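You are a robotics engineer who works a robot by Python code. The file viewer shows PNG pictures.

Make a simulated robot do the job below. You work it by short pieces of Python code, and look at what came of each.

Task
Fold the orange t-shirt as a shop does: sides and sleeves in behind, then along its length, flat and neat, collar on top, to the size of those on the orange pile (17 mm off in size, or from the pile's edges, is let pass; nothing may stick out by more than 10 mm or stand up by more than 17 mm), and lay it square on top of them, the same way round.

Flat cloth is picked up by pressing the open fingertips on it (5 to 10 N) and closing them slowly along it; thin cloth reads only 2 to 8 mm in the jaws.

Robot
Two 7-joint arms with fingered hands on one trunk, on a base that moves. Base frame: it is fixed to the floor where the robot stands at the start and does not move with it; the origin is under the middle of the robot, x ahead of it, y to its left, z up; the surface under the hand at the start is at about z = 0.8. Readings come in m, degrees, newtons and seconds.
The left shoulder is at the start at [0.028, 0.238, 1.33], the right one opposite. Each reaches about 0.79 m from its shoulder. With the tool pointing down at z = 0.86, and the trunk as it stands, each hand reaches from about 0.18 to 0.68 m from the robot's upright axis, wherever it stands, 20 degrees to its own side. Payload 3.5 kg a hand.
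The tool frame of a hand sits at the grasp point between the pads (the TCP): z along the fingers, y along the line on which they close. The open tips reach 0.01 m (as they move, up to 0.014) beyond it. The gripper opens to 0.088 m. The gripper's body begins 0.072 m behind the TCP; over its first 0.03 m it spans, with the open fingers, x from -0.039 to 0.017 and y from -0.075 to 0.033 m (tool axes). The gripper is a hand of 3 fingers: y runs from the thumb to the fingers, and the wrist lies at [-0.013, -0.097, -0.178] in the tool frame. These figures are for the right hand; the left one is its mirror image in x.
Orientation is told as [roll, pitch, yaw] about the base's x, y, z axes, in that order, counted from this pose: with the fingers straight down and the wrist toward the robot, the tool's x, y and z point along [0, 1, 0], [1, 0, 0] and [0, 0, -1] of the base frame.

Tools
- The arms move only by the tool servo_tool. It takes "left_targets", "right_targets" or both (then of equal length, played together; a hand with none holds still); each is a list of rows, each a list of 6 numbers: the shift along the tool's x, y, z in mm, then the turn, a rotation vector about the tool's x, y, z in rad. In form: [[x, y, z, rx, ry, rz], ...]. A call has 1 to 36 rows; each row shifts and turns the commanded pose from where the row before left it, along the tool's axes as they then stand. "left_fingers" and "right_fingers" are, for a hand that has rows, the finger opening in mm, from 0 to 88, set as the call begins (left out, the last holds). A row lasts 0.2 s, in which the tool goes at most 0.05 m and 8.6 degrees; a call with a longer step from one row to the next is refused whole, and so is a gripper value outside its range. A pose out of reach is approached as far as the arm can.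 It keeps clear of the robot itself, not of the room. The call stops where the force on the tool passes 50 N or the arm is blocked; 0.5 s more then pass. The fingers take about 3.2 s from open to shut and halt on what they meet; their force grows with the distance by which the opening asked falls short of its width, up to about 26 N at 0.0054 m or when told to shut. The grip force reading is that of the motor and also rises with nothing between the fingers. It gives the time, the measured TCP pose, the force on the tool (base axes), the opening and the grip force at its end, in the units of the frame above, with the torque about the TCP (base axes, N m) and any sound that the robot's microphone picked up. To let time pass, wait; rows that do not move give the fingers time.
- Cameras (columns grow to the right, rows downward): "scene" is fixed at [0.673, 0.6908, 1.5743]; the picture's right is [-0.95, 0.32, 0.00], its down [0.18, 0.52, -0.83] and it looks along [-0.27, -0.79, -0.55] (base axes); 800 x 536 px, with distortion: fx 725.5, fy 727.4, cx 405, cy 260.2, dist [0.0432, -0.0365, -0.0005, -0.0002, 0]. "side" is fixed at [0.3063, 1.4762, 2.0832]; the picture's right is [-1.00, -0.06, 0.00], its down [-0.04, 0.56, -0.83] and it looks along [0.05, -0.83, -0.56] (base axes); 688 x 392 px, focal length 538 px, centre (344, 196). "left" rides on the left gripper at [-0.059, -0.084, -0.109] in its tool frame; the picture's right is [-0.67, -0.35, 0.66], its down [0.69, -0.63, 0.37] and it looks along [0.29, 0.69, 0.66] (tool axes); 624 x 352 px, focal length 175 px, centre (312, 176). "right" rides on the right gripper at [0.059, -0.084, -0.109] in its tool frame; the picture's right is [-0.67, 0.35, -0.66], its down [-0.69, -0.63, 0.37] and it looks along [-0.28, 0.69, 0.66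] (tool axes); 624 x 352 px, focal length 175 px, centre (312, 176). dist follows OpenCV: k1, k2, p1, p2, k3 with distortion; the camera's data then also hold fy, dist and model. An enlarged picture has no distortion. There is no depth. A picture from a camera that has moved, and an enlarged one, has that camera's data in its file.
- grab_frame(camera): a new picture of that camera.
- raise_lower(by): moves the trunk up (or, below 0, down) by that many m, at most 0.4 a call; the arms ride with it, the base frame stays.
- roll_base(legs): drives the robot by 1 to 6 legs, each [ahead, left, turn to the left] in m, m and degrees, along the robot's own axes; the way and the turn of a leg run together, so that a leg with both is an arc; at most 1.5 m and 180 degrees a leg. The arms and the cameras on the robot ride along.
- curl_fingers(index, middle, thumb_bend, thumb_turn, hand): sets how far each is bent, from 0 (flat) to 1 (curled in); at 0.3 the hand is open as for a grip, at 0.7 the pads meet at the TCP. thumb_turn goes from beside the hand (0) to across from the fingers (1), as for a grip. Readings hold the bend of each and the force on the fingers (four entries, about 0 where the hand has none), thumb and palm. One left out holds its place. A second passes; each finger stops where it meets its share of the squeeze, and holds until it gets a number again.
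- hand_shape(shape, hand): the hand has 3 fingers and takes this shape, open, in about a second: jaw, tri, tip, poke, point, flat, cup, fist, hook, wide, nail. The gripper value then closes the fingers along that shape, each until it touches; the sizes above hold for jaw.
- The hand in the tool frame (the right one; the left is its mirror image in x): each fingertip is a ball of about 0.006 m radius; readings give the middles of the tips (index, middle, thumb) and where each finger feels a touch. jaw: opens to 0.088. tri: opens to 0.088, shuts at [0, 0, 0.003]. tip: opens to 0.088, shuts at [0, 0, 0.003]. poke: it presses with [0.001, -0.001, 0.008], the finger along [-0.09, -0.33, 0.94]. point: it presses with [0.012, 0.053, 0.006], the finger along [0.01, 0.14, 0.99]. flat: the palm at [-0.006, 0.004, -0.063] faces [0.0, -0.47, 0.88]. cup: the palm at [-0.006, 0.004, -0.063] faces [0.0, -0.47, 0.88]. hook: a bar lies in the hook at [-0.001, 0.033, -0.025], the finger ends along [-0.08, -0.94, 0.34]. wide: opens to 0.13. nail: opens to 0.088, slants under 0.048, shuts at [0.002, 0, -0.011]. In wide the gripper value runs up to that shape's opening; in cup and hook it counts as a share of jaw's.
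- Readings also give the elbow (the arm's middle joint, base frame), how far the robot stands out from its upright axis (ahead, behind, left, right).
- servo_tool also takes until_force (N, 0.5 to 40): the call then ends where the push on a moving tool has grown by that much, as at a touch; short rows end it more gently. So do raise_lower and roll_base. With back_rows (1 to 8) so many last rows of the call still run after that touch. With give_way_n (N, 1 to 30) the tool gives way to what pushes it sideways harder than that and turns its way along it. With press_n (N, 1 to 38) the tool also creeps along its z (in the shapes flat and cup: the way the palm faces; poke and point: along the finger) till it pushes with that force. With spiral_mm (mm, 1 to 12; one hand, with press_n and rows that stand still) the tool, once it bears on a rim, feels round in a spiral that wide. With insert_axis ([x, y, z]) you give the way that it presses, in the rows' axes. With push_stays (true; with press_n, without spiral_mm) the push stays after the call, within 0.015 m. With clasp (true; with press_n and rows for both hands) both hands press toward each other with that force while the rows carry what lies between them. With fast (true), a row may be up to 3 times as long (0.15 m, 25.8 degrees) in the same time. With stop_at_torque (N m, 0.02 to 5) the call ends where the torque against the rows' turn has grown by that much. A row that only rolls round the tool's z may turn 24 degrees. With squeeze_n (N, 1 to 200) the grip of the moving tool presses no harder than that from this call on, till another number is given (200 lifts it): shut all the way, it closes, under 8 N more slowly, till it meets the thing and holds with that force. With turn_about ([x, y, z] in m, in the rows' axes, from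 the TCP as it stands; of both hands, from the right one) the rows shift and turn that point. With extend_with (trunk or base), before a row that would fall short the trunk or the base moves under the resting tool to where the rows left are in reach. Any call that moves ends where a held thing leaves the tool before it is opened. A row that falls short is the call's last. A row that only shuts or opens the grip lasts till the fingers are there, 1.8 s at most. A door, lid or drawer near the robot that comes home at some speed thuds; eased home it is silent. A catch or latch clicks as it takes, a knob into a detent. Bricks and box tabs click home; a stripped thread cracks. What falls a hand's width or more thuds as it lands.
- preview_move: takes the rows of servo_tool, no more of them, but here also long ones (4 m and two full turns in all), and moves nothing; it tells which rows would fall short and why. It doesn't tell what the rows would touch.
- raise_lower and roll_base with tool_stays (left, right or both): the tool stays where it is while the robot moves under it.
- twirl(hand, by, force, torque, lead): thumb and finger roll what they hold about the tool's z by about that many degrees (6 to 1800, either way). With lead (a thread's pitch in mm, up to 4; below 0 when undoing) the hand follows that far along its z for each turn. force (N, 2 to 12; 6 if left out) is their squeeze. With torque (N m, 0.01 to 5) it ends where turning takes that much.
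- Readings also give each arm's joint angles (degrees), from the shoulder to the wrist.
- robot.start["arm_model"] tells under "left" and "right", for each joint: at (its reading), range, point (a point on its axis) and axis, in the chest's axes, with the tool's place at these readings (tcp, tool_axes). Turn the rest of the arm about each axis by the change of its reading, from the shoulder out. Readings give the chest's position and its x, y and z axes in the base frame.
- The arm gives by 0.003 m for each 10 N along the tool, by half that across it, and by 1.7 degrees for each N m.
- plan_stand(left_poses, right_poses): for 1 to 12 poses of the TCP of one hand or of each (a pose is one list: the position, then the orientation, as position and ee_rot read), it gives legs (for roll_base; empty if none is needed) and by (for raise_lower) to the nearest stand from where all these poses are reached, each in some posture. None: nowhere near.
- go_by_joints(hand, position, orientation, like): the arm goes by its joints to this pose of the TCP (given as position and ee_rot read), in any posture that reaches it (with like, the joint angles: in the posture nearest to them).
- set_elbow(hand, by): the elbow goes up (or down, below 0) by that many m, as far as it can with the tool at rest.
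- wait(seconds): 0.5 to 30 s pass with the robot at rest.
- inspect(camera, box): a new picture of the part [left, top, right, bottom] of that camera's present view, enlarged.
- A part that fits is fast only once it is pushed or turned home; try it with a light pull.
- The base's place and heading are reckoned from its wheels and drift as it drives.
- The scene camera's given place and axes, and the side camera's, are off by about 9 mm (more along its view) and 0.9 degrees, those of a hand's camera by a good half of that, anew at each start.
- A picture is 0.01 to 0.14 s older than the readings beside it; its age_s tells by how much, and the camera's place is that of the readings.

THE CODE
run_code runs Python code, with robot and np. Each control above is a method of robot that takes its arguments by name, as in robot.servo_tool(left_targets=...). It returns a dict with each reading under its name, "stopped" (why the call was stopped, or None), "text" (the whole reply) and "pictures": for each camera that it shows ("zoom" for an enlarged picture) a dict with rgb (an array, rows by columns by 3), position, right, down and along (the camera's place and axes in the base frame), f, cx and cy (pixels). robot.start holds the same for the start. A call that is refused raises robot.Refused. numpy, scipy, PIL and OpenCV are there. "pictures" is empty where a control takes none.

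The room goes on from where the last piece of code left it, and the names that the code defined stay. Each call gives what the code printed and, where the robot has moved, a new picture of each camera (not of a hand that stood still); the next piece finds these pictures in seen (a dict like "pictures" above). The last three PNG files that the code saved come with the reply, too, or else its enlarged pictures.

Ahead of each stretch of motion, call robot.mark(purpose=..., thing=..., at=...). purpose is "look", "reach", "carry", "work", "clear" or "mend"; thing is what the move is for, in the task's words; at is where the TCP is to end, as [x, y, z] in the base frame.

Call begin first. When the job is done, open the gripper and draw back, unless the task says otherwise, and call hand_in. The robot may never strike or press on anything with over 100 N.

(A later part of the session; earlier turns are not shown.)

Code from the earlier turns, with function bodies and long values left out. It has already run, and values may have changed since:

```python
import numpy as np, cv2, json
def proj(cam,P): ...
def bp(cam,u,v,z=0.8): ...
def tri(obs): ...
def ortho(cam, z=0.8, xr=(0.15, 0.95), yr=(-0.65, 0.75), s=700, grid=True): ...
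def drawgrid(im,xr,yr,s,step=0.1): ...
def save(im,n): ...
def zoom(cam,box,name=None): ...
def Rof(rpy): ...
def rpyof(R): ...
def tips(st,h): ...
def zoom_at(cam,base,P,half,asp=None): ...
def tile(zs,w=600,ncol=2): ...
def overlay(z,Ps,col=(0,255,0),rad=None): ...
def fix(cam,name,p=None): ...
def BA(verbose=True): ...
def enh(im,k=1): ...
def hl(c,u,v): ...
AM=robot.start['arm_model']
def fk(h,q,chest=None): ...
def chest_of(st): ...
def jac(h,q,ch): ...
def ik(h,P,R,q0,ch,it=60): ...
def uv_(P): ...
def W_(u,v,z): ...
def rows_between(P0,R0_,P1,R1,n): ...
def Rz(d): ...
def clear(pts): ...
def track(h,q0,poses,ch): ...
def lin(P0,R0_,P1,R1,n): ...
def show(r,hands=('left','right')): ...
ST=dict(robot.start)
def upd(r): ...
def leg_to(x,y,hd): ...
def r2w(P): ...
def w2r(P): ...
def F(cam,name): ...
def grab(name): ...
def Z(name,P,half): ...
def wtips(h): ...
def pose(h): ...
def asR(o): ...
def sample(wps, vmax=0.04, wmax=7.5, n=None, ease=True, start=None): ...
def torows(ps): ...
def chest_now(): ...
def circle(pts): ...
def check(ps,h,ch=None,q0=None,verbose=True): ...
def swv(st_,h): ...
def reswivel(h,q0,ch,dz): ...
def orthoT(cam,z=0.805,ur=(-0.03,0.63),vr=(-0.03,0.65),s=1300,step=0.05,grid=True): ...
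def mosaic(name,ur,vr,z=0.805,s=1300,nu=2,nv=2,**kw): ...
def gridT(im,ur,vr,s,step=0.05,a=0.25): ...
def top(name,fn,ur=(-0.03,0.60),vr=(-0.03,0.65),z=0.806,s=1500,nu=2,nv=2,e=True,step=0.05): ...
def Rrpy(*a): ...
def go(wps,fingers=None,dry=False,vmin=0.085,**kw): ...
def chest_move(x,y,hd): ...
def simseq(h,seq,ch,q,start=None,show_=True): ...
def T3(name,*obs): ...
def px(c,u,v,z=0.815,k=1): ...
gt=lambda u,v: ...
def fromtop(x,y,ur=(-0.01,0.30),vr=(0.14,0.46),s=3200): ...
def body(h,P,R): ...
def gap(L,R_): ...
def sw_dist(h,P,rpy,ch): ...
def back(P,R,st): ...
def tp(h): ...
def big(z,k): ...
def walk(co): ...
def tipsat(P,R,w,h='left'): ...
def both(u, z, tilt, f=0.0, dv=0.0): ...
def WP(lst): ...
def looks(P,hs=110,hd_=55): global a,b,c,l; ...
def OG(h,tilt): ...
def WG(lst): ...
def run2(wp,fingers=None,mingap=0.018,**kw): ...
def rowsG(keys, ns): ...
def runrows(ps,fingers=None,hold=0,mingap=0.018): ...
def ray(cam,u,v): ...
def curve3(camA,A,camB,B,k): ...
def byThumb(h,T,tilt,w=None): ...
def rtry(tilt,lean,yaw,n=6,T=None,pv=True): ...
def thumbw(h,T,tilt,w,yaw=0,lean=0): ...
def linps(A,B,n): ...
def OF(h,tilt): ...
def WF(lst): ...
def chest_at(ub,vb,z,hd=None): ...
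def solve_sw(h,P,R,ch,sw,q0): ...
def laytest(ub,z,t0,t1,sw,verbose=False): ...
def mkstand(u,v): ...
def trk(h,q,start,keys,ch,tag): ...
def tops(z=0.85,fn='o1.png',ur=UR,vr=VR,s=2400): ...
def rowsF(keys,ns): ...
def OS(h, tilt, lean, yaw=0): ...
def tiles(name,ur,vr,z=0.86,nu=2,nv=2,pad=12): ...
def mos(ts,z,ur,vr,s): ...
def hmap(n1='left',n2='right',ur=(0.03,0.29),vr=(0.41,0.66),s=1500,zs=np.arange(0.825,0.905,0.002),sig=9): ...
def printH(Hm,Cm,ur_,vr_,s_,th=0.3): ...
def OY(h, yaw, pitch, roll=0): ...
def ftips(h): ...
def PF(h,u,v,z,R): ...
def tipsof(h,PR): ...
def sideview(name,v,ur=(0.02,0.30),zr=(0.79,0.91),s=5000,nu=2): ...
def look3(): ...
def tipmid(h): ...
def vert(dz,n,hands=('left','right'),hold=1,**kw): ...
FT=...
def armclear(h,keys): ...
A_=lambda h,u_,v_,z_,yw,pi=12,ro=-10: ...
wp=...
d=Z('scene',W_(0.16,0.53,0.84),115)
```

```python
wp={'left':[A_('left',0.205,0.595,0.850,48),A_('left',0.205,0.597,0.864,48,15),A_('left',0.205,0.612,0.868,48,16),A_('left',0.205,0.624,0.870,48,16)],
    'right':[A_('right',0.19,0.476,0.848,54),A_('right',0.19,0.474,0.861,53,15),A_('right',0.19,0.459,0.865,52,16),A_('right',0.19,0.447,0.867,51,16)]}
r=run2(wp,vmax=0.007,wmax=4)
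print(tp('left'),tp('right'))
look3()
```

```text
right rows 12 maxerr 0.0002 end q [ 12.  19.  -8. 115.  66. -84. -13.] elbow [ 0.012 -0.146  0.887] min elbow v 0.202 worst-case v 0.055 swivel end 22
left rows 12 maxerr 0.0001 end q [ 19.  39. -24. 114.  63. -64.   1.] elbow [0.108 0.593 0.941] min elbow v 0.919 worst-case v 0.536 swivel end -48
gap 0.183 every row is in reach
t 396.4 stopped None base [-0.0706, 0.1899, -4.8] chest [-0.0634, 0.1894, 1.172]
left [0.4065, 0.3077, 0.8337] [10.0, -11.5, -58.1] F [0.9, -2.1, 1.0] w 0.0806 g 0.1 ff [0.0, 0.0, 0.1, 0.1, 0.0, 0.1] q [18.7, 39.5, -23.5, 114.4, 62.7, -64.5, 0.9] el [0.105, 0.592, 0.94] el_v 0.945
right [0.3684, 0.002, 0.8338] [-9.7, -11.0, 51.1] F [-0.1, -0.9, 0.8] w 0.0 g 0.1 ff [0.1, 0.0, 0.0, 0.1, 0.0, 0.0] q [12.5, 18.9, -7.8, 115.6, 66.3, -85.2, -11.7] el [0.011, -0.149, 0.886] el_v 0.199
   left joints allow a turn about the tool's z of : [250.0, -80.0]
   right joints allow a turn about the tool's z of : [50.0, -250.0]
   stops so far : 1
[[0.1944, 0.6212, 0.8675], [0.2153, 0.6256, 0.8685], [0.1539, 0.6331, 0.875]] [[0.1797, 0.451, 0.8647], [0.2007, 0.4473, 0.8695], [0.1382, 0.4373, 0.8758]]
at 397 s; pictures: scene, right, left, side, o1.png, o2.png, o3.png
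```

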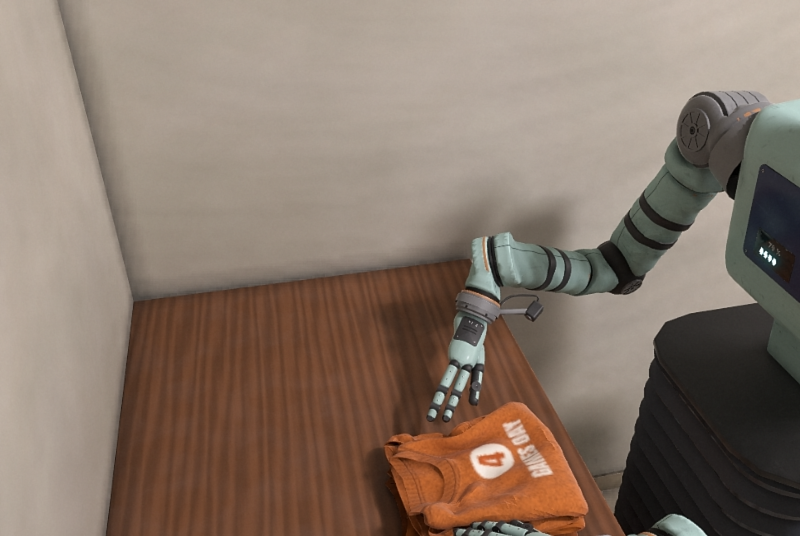

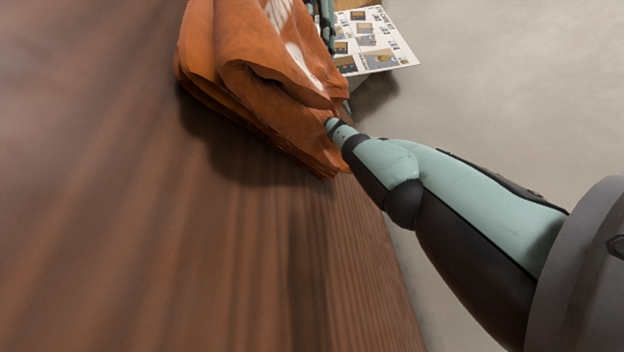

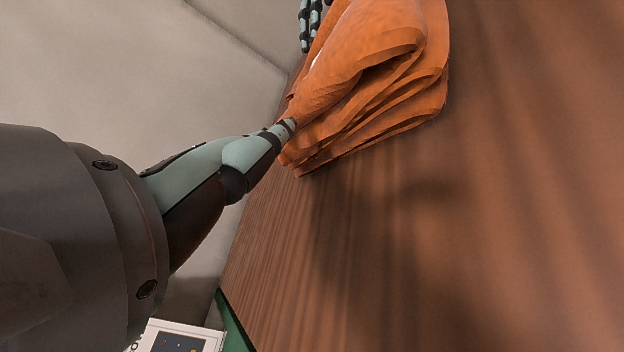

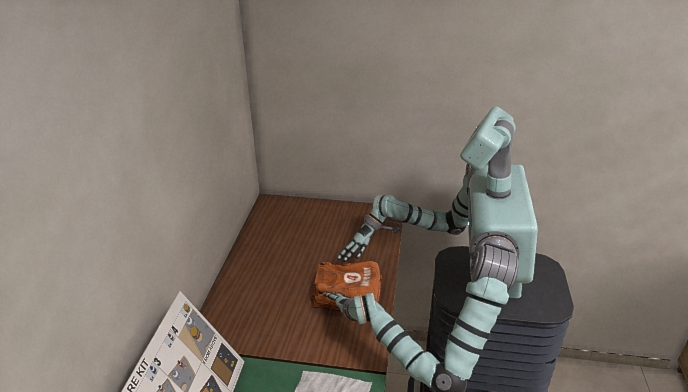

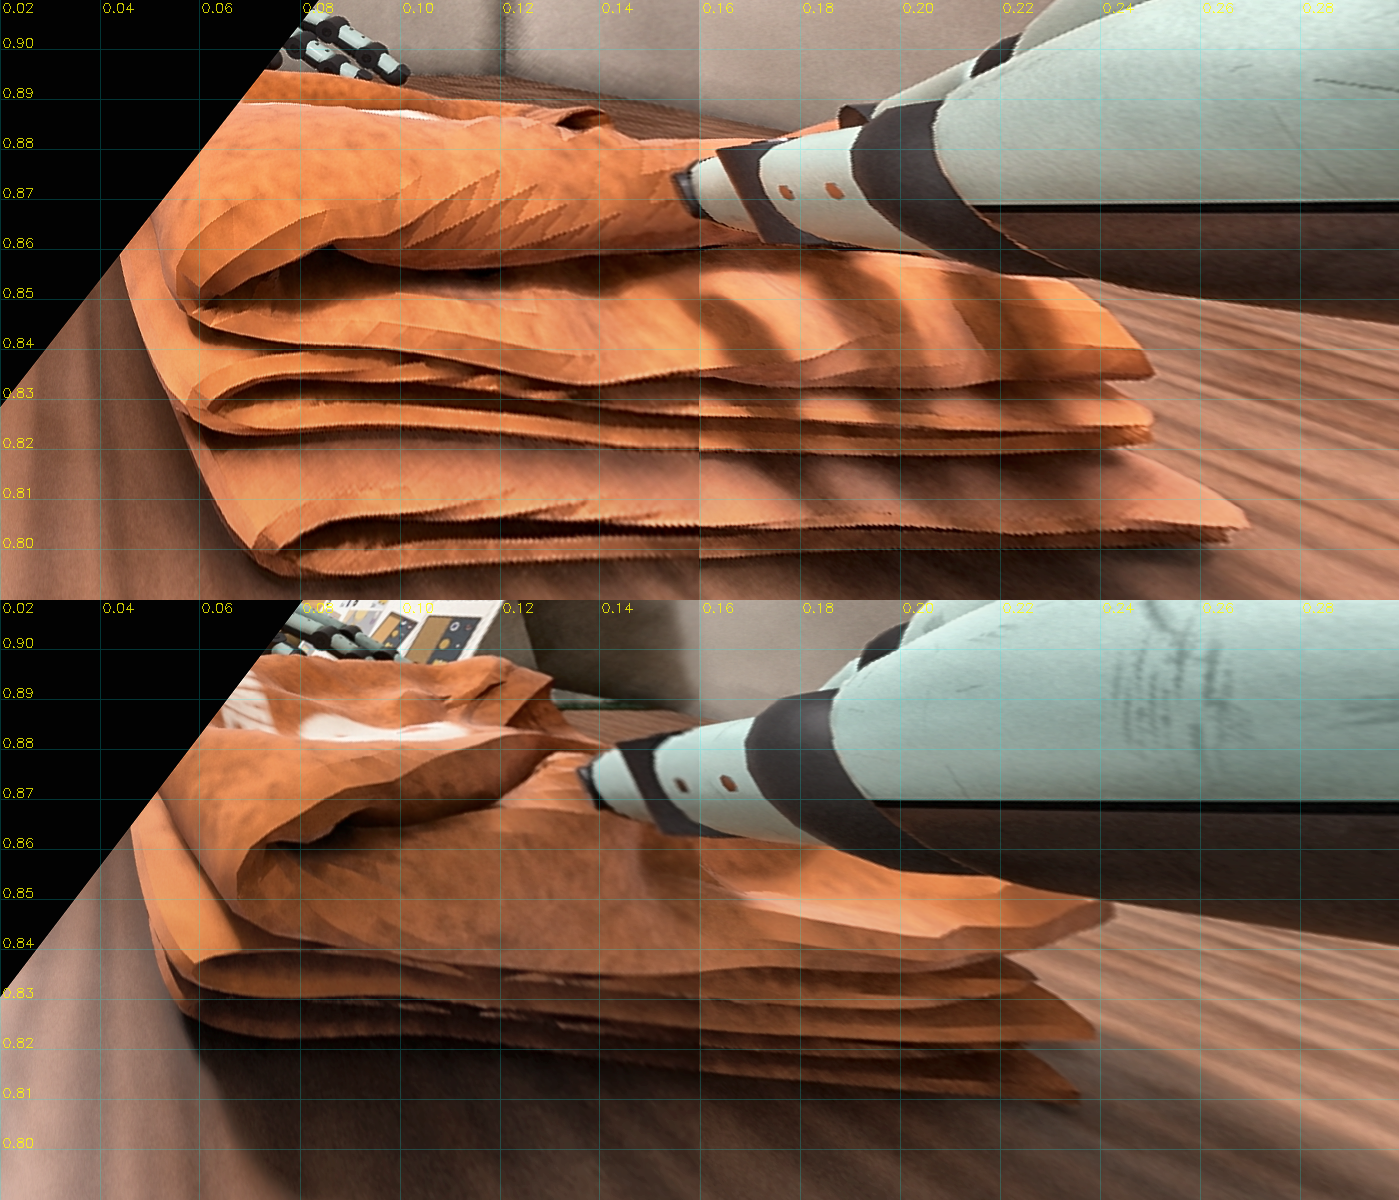

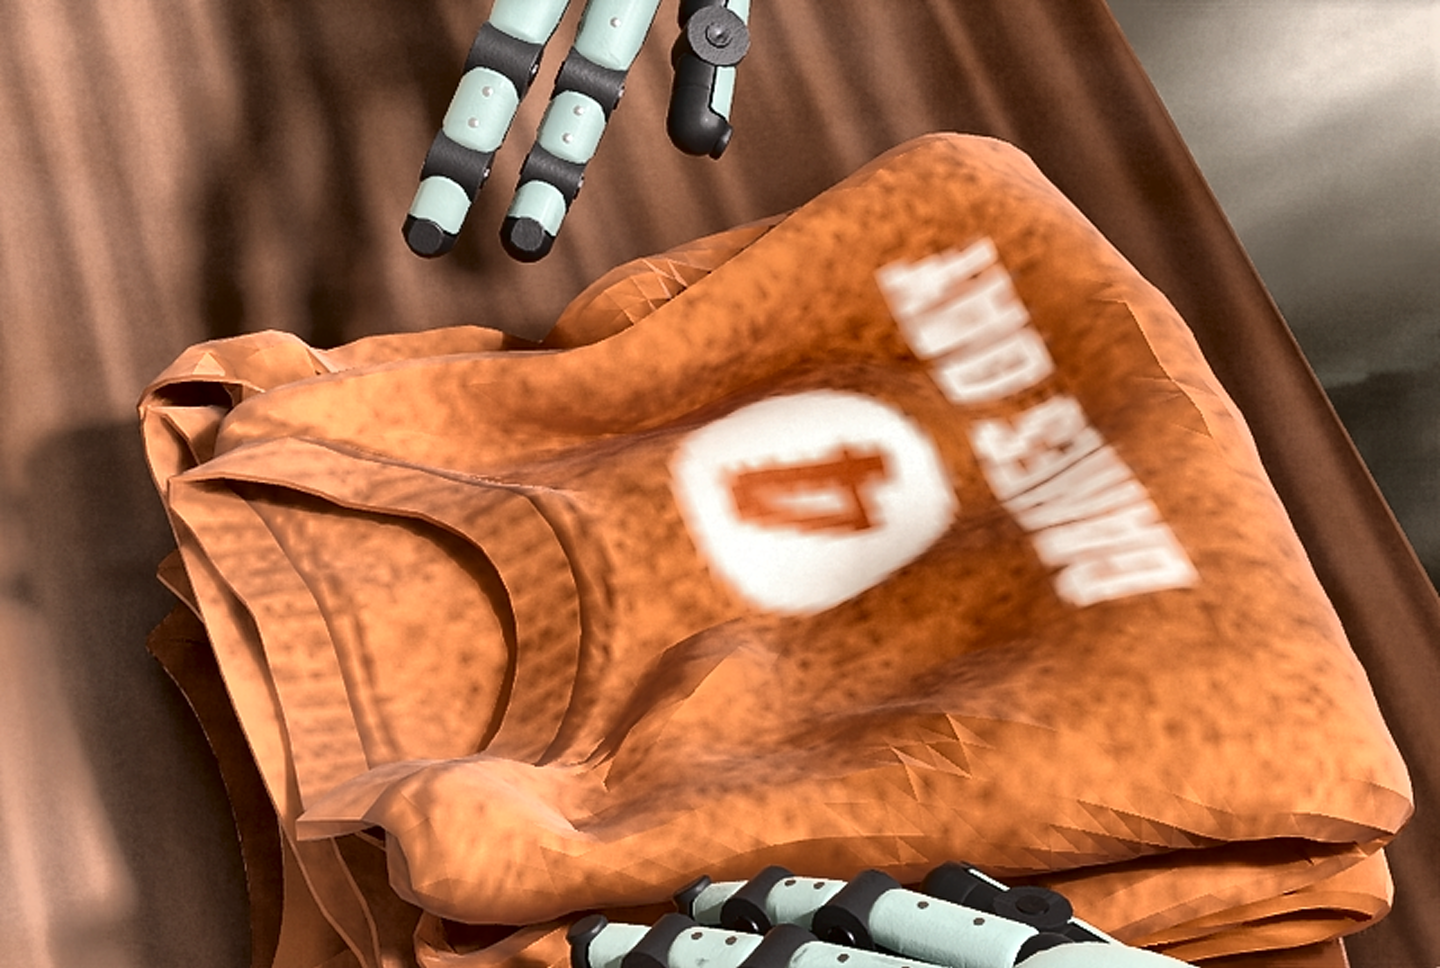

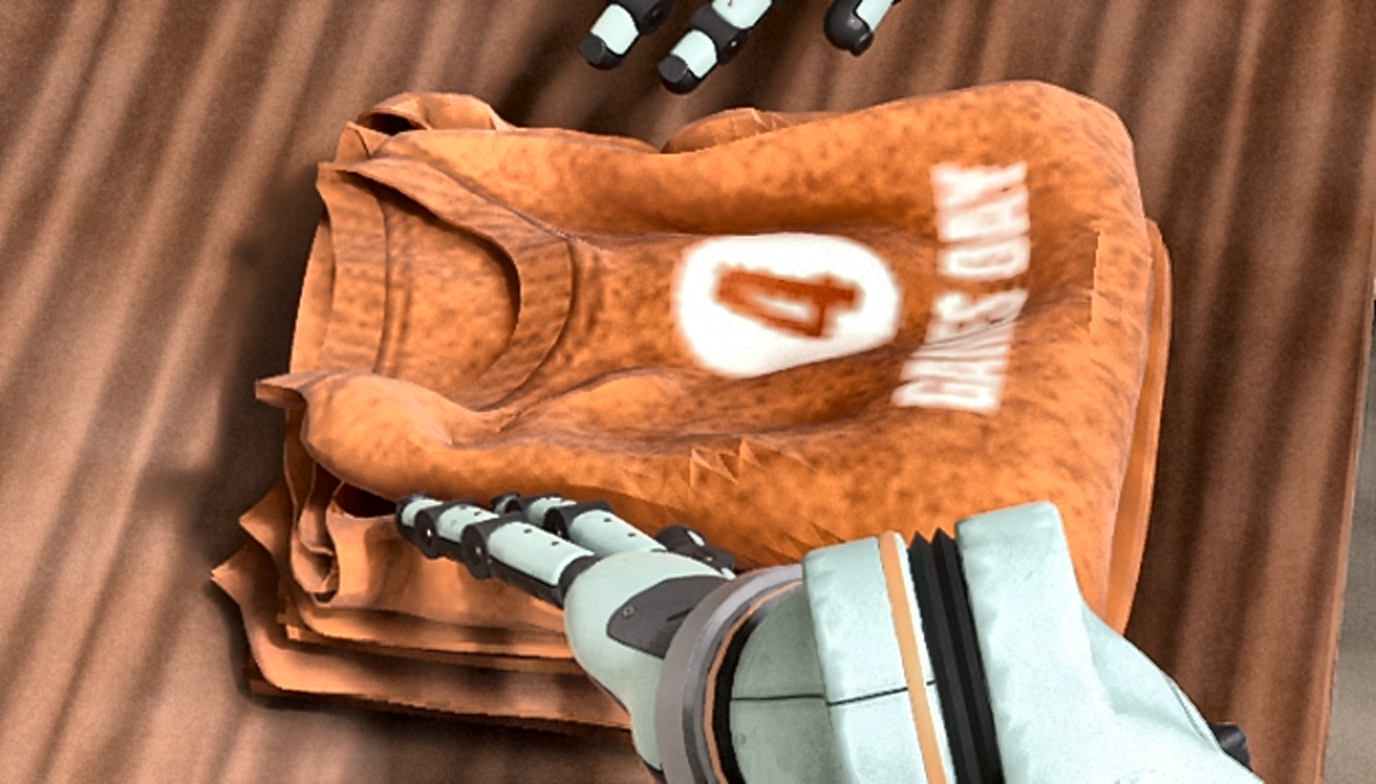

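```python
RL5=OY('left',88,7,-3); RR5=OY('right',88,7,-3)
robot.mark(purpose='work',thing='fold of the orange t-shirt (press flat)',at=PF('right',0.076,0.511,0.83,RR5)[0].round(3).tolist())
wp={'left':[A_('left',0.2,0.634,0.886,50,15),A_('left',0.16,0.615,0.912,66,12,-7),PF('left',0.085,0.557,0.912,RL5),PF('left',0.076,0.553,0.893,RL5)],
    'right':[A_('right',0.185,0.444,0.884,53,15),A_('right',0.15,0.458,0.91,68,12,-7),PF('right',0.085,0.508,0.908,RR5),PF('right',0.078,0.512,0.889,RR5)]}
sp=sample(wp,0.03,6)
print(min(np.linalg.norm((L_[0]+FT['left']@L_[1].T)[:,None]-(R_[0]+FT['right']@R_[1].T)[None],axis=2).min() for L_,R_ in zip(sp['left'],sp['right'])))
r=run2(wp,vmax=0.03,wmax=6)
print(tp('left'),tp('right'))
pre_l=sideview('left',0.622); pre_r=sideview('right',0.445)
wp={'left':[PF('left',0.076,0.555,0.846,RL5)],'right':[PF('right',0.078,0.510,0.843,RR5)]}
r=run2(wp,vmax=0.008)
print(tp('left'),tp('right'))
look3()
```

```text
0.033551432976009626
right rows 10 maxerr 0.0002 end q [ 16.  24. -13. 110. 105. -94. -32.] elbow [ 0.03  -0.17   0.899] min elbow v 0.164 worst-case v 0.041 swivel end 30
left rows 10 maxerr 0.0000 end q [ 23.  43. -30. 110. 108. -68. -39.] elbow [0.127 0.603 0.956] min elbow v 0.956 worst-case v 0.552 swivel end -55
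gap 0.141 every row is in reach
t 399.5 stopped None base [-0.0706, 0.1899, -4.8] chest [-0.0639, 0.1894, 1.1725]
left [0.3173, 0.2515, 0.8455] [3.2, -20.5, -94.1] F [1.1, 0.0, 3.1] w 0.0806 g 0.0 ff [0.1, 0.1, 0.1, 0.0, 0.0, 0.1] q [22.2, 42.8, -29.3, 111.2, 107.4, -69.1, -37.4] el [0.121, 0.6, 0.955] el_v 0.954
right [0.3027, 0.0666, 0.8442] [-3.6, -20.8, 84.4] F [0.0, -0.5, 0.3] w 0.0 g 0.1 ff [0.0, 0.1, 0.1, 0.0, 0.0, 0.0] q [15.2, 24.1, -12.8, 110.7, 104.0, -93.9, -31.6] el [0.024, -0.171, 0.898] el_v 0.178
   left joints allow a turn about the tool's z of : [220.0, -120.0]
   right joints allow a turn about the tool's z of : [90.0, -220.0]
   stops so far : 1
[[0.066, 0.5575, 0.892], [0.0853, 0.5483, 0.8923], [0.0421, 0.5927, 0.8968]] [[0.0672, 0.5082, 0.8886], [0.087, 0.5164, 0.8929], [0.042, 0.4716, 0.8963]]
right rows 8 maxerr 0.0001 end q [ 13.  21. -13. 103. 102. -93. -41.] elbow [ 0.017 -0.154  0.89 ] min elbow v 0.181 worst-case v 0.066 swivel end 27
left rows 8 maxerr 0.0001 end q [ 20.  39. -30. 103. 107. -69. -47.] elbow [0.111 0.587 0.937] min elbow v 0.941 worst-case v 0.552 swivel end -52
gap 0.141 every row is in reach
t 401.6 stopped None base [-0.0706, 0.1899, -4.8] chest [-0.0637, 0.1894, 1.172]
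left [0.3181, 0.2535, 0.7994] [2.8, -21.1, -94.5] F [0.7, -0.9, 4.5] w 0.0806 g 0.1 ff [0.0, 0.0, 0.0, 0.0, 0.0, 0.1] q [19.8, 39.2, -30.2, 103.9, 108.1, -68.5, -46.9] el [0.109, 0.588, 0.939] el_v 0.941
right [0.3029, 0.0655, 0.7991] [-3.2, -21.0, 84.5] F [-0.1, 1.0, 0.8] w 0.0 g 0.0 ff [0.0, 0.1, 0.1, 0.1, 0.0, 0.1] q [13.0, 20.8, -12.6, 103.7, 102.2, -92.9, -40.5] el [0.013, -0.156, 0.889] el_v 0.192
   left joints allow a turn about the tool's z of : [290.0, -110.0]
   right joints allow a turn about the tool's z of : [80.0, -290.0]
   stops so far : 1
[[0.066, 0.5597, 0.8479], [0.0865, 0.5503, 0.8479], [0.0427, 0.5956, 0.8513]] [[0.0683, 0.5079, 0.8455], [0.0873, 0.5152, 0.848], [0.0425, 0.4701, 0.8515]]
at 403 s; pictures: scene, right, left, side, o1.png, o2.png, o3.png
```

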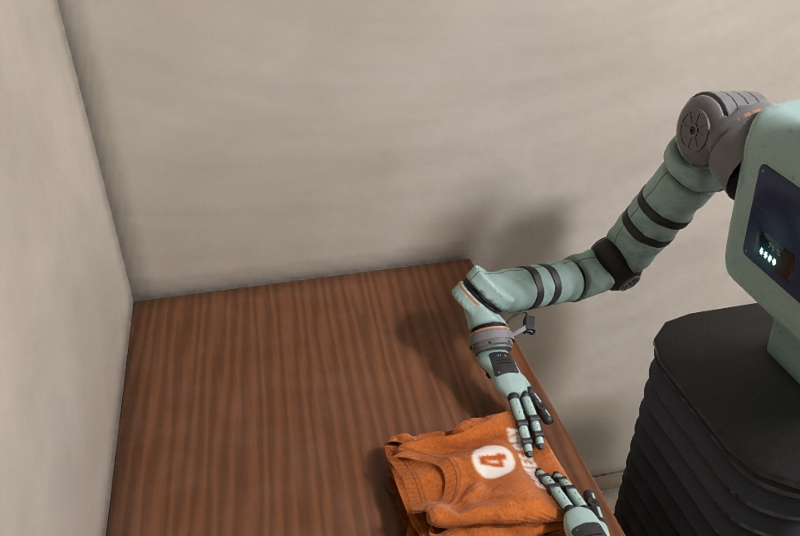

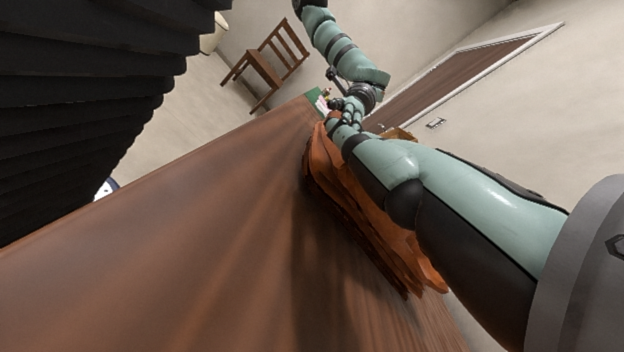

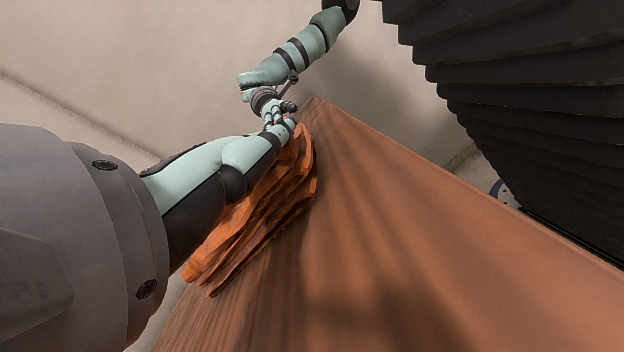

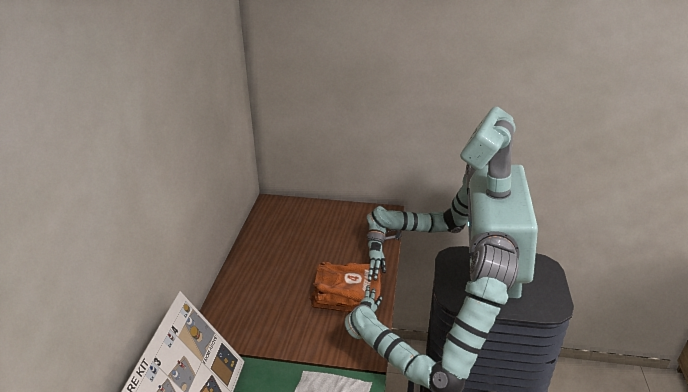

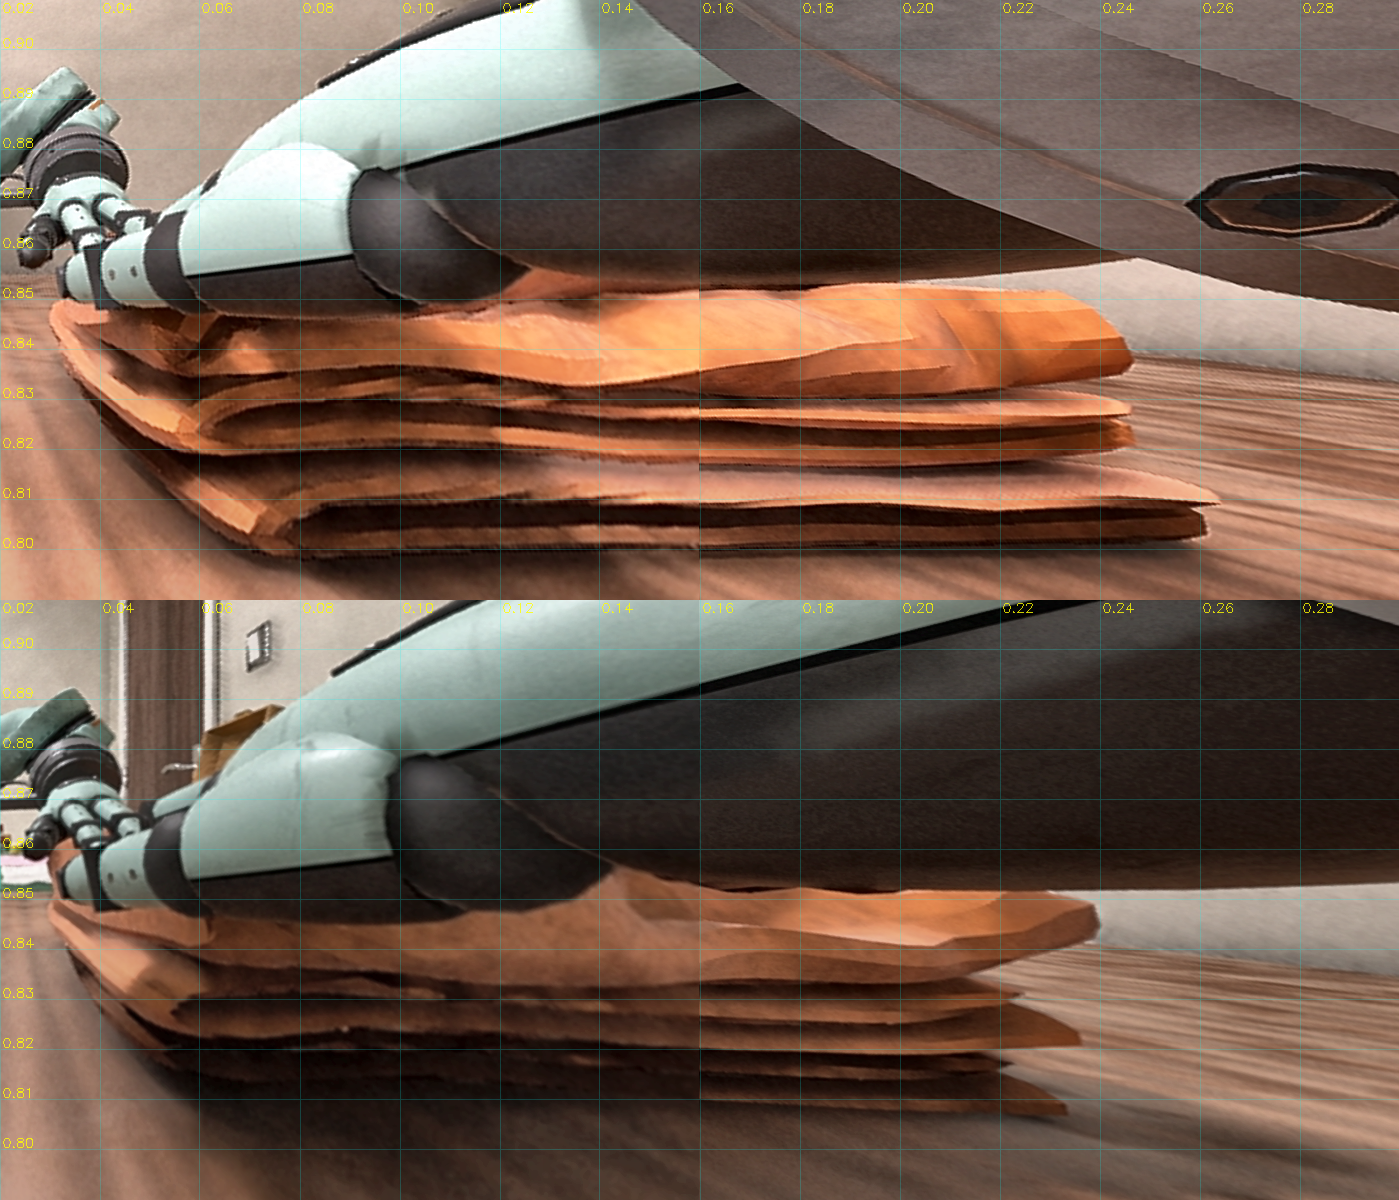

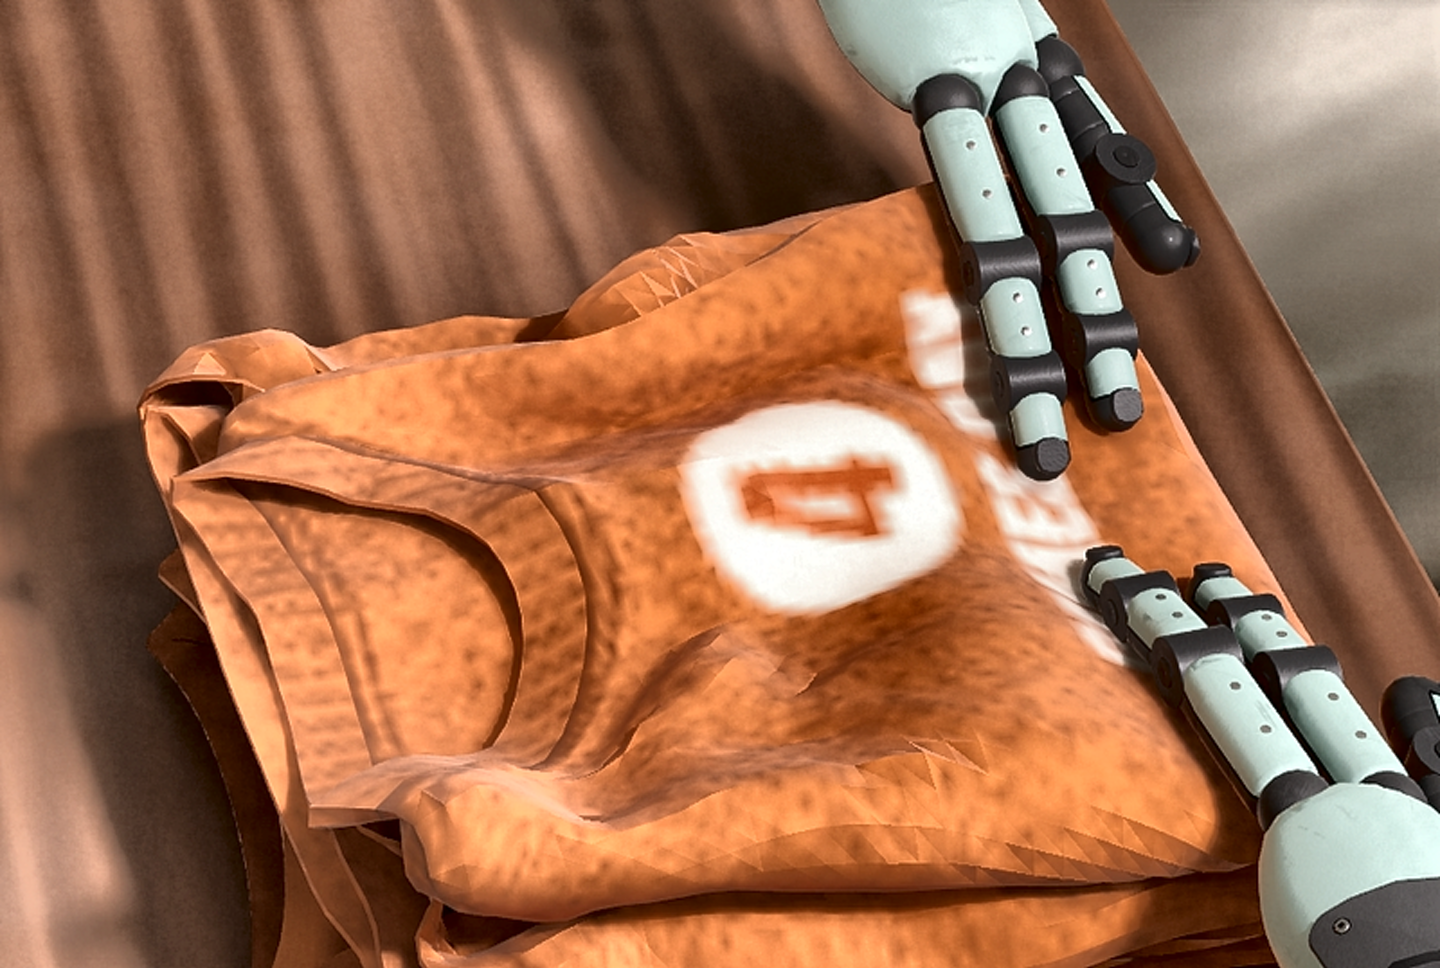

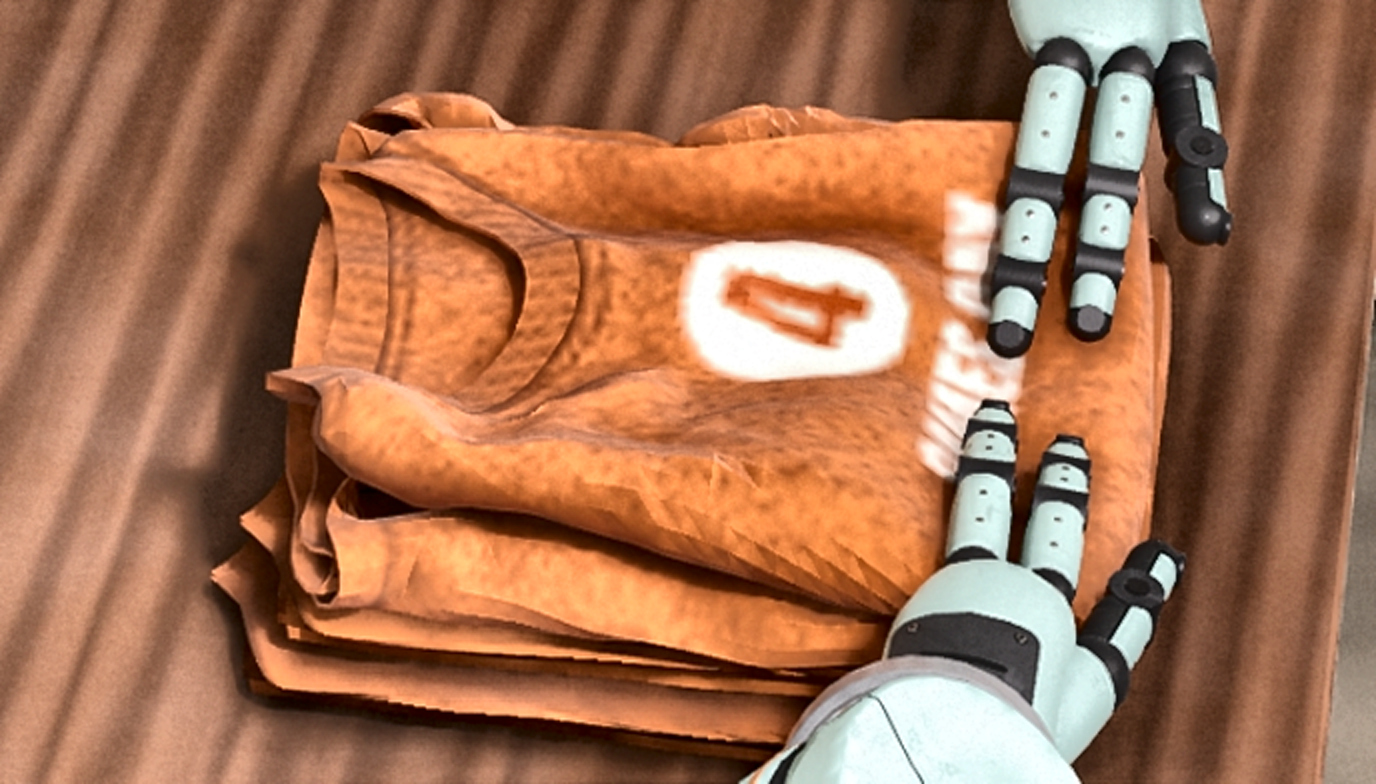

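```python
r=vert({'left':-0.018,'right':-0.019},6,hold=0,until_force=10)
r=upd(robot.wait(seconds=1.5)); show(r); print(tp('left'),tp('right'),ST['left_fingertips'])
look3()
```

```text
t 405.1 stopped None base [-0.0706, 0.1899, -4.8] chest [-0.0643, 0.1893, 1.1721]
left [0.3183, 0.2526, 0.7817] [2.9, -21.3, -94.6] F [0.6, -0.7, 5.7] w 0.0 g 0.0 ff [0.0, 0.0, 0.0, 0.0, 0.0, 0.0] q [19.1, 37.5, -30.5, 100.6, 108.2, -68.1, -50.6] el [0.105, 0.581, 0.932] el_v 0.934
right [0.3017, 0.0657, 0.7809] [-3.2, -21.4, 84.5] F [0.2, 0.8, 4.3] w 0.0 g 0.1 ff [0.1, 0.1, 0.0, 0.1, 0.1, 0.0] q [12.1, 19.6, -12.6, 100.7, 101.6, -91.7, -44.7] el [0.009, -0.15, 0.886] el_v 0.198
   left joints allow a turn about the tool's z of : [290.0, -100.0]
   right joints allow a turn about the tool's z of : [70.0, -290.0]
   stops so far : 1
[[0.0665, 0.5584, 0.8315], [0.0868, 0.5506, 0.8353], [0.0429, 0.595, 0.8336]] [[0.0672, 0.5078, 0.8306], [0.0859, 0.5167, 0.832], [0.0413, 0.4699, 0.8335]]
t 406.7 stopped None base [-0.0706, 0.1899, -4.8] chest [-0.0645, 0.1894, 1.1721]
left [0.3183, 0.2526, 0.7823] [2.9, -21.5, -94.6] F [0.5, -0.9, 6.9] w 0.0806 g 0.1 ff [0.0, 0.0, 0.0, 0.0, 0.0, 0.1] q [19.1, 37.5, -30.5, 100.6, 108.3, -68.1, -50.7] el [0.105, 0.581, 0.932] el_v 0.934
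right [0.3016, 0.0659, 0.7813] [-3.2, -21.5, 84.4] F [0.4, 1.3, 5.0] w 0.0806 g 0.1 ff [0.0, 0.1, 0.0, 0.0, 0.0, 0.0] q [12.1, 19.6, -12.5, 100.7, 101.7, -91.7, -44.7] el [0.009, -0.15, 0.886] el_v 0.198
   left_mean force : [0.63, -0.77, 6.63]
   right_mean force : [0.34, 0.96, 4.83]
   stops so far : 1
[[0.067, 0.5594, 0.8295], [0.0858, 0.5506, 0.8313], [0.0429, 0.5951, 0.8344]] [[0.0666, 0.508, 0.8298], [0.086, 0.5162, 0.8288], [0.0413, 0.47, 0.834]] [[-0.01, 0.08, -0.0197], [0.0086, 0.089, -0.0172], [-0.033, 0.0484, -0.0386]]
at 407 s; pictures: scene, right, left, side, o1.png, o2.png, o3.png
```

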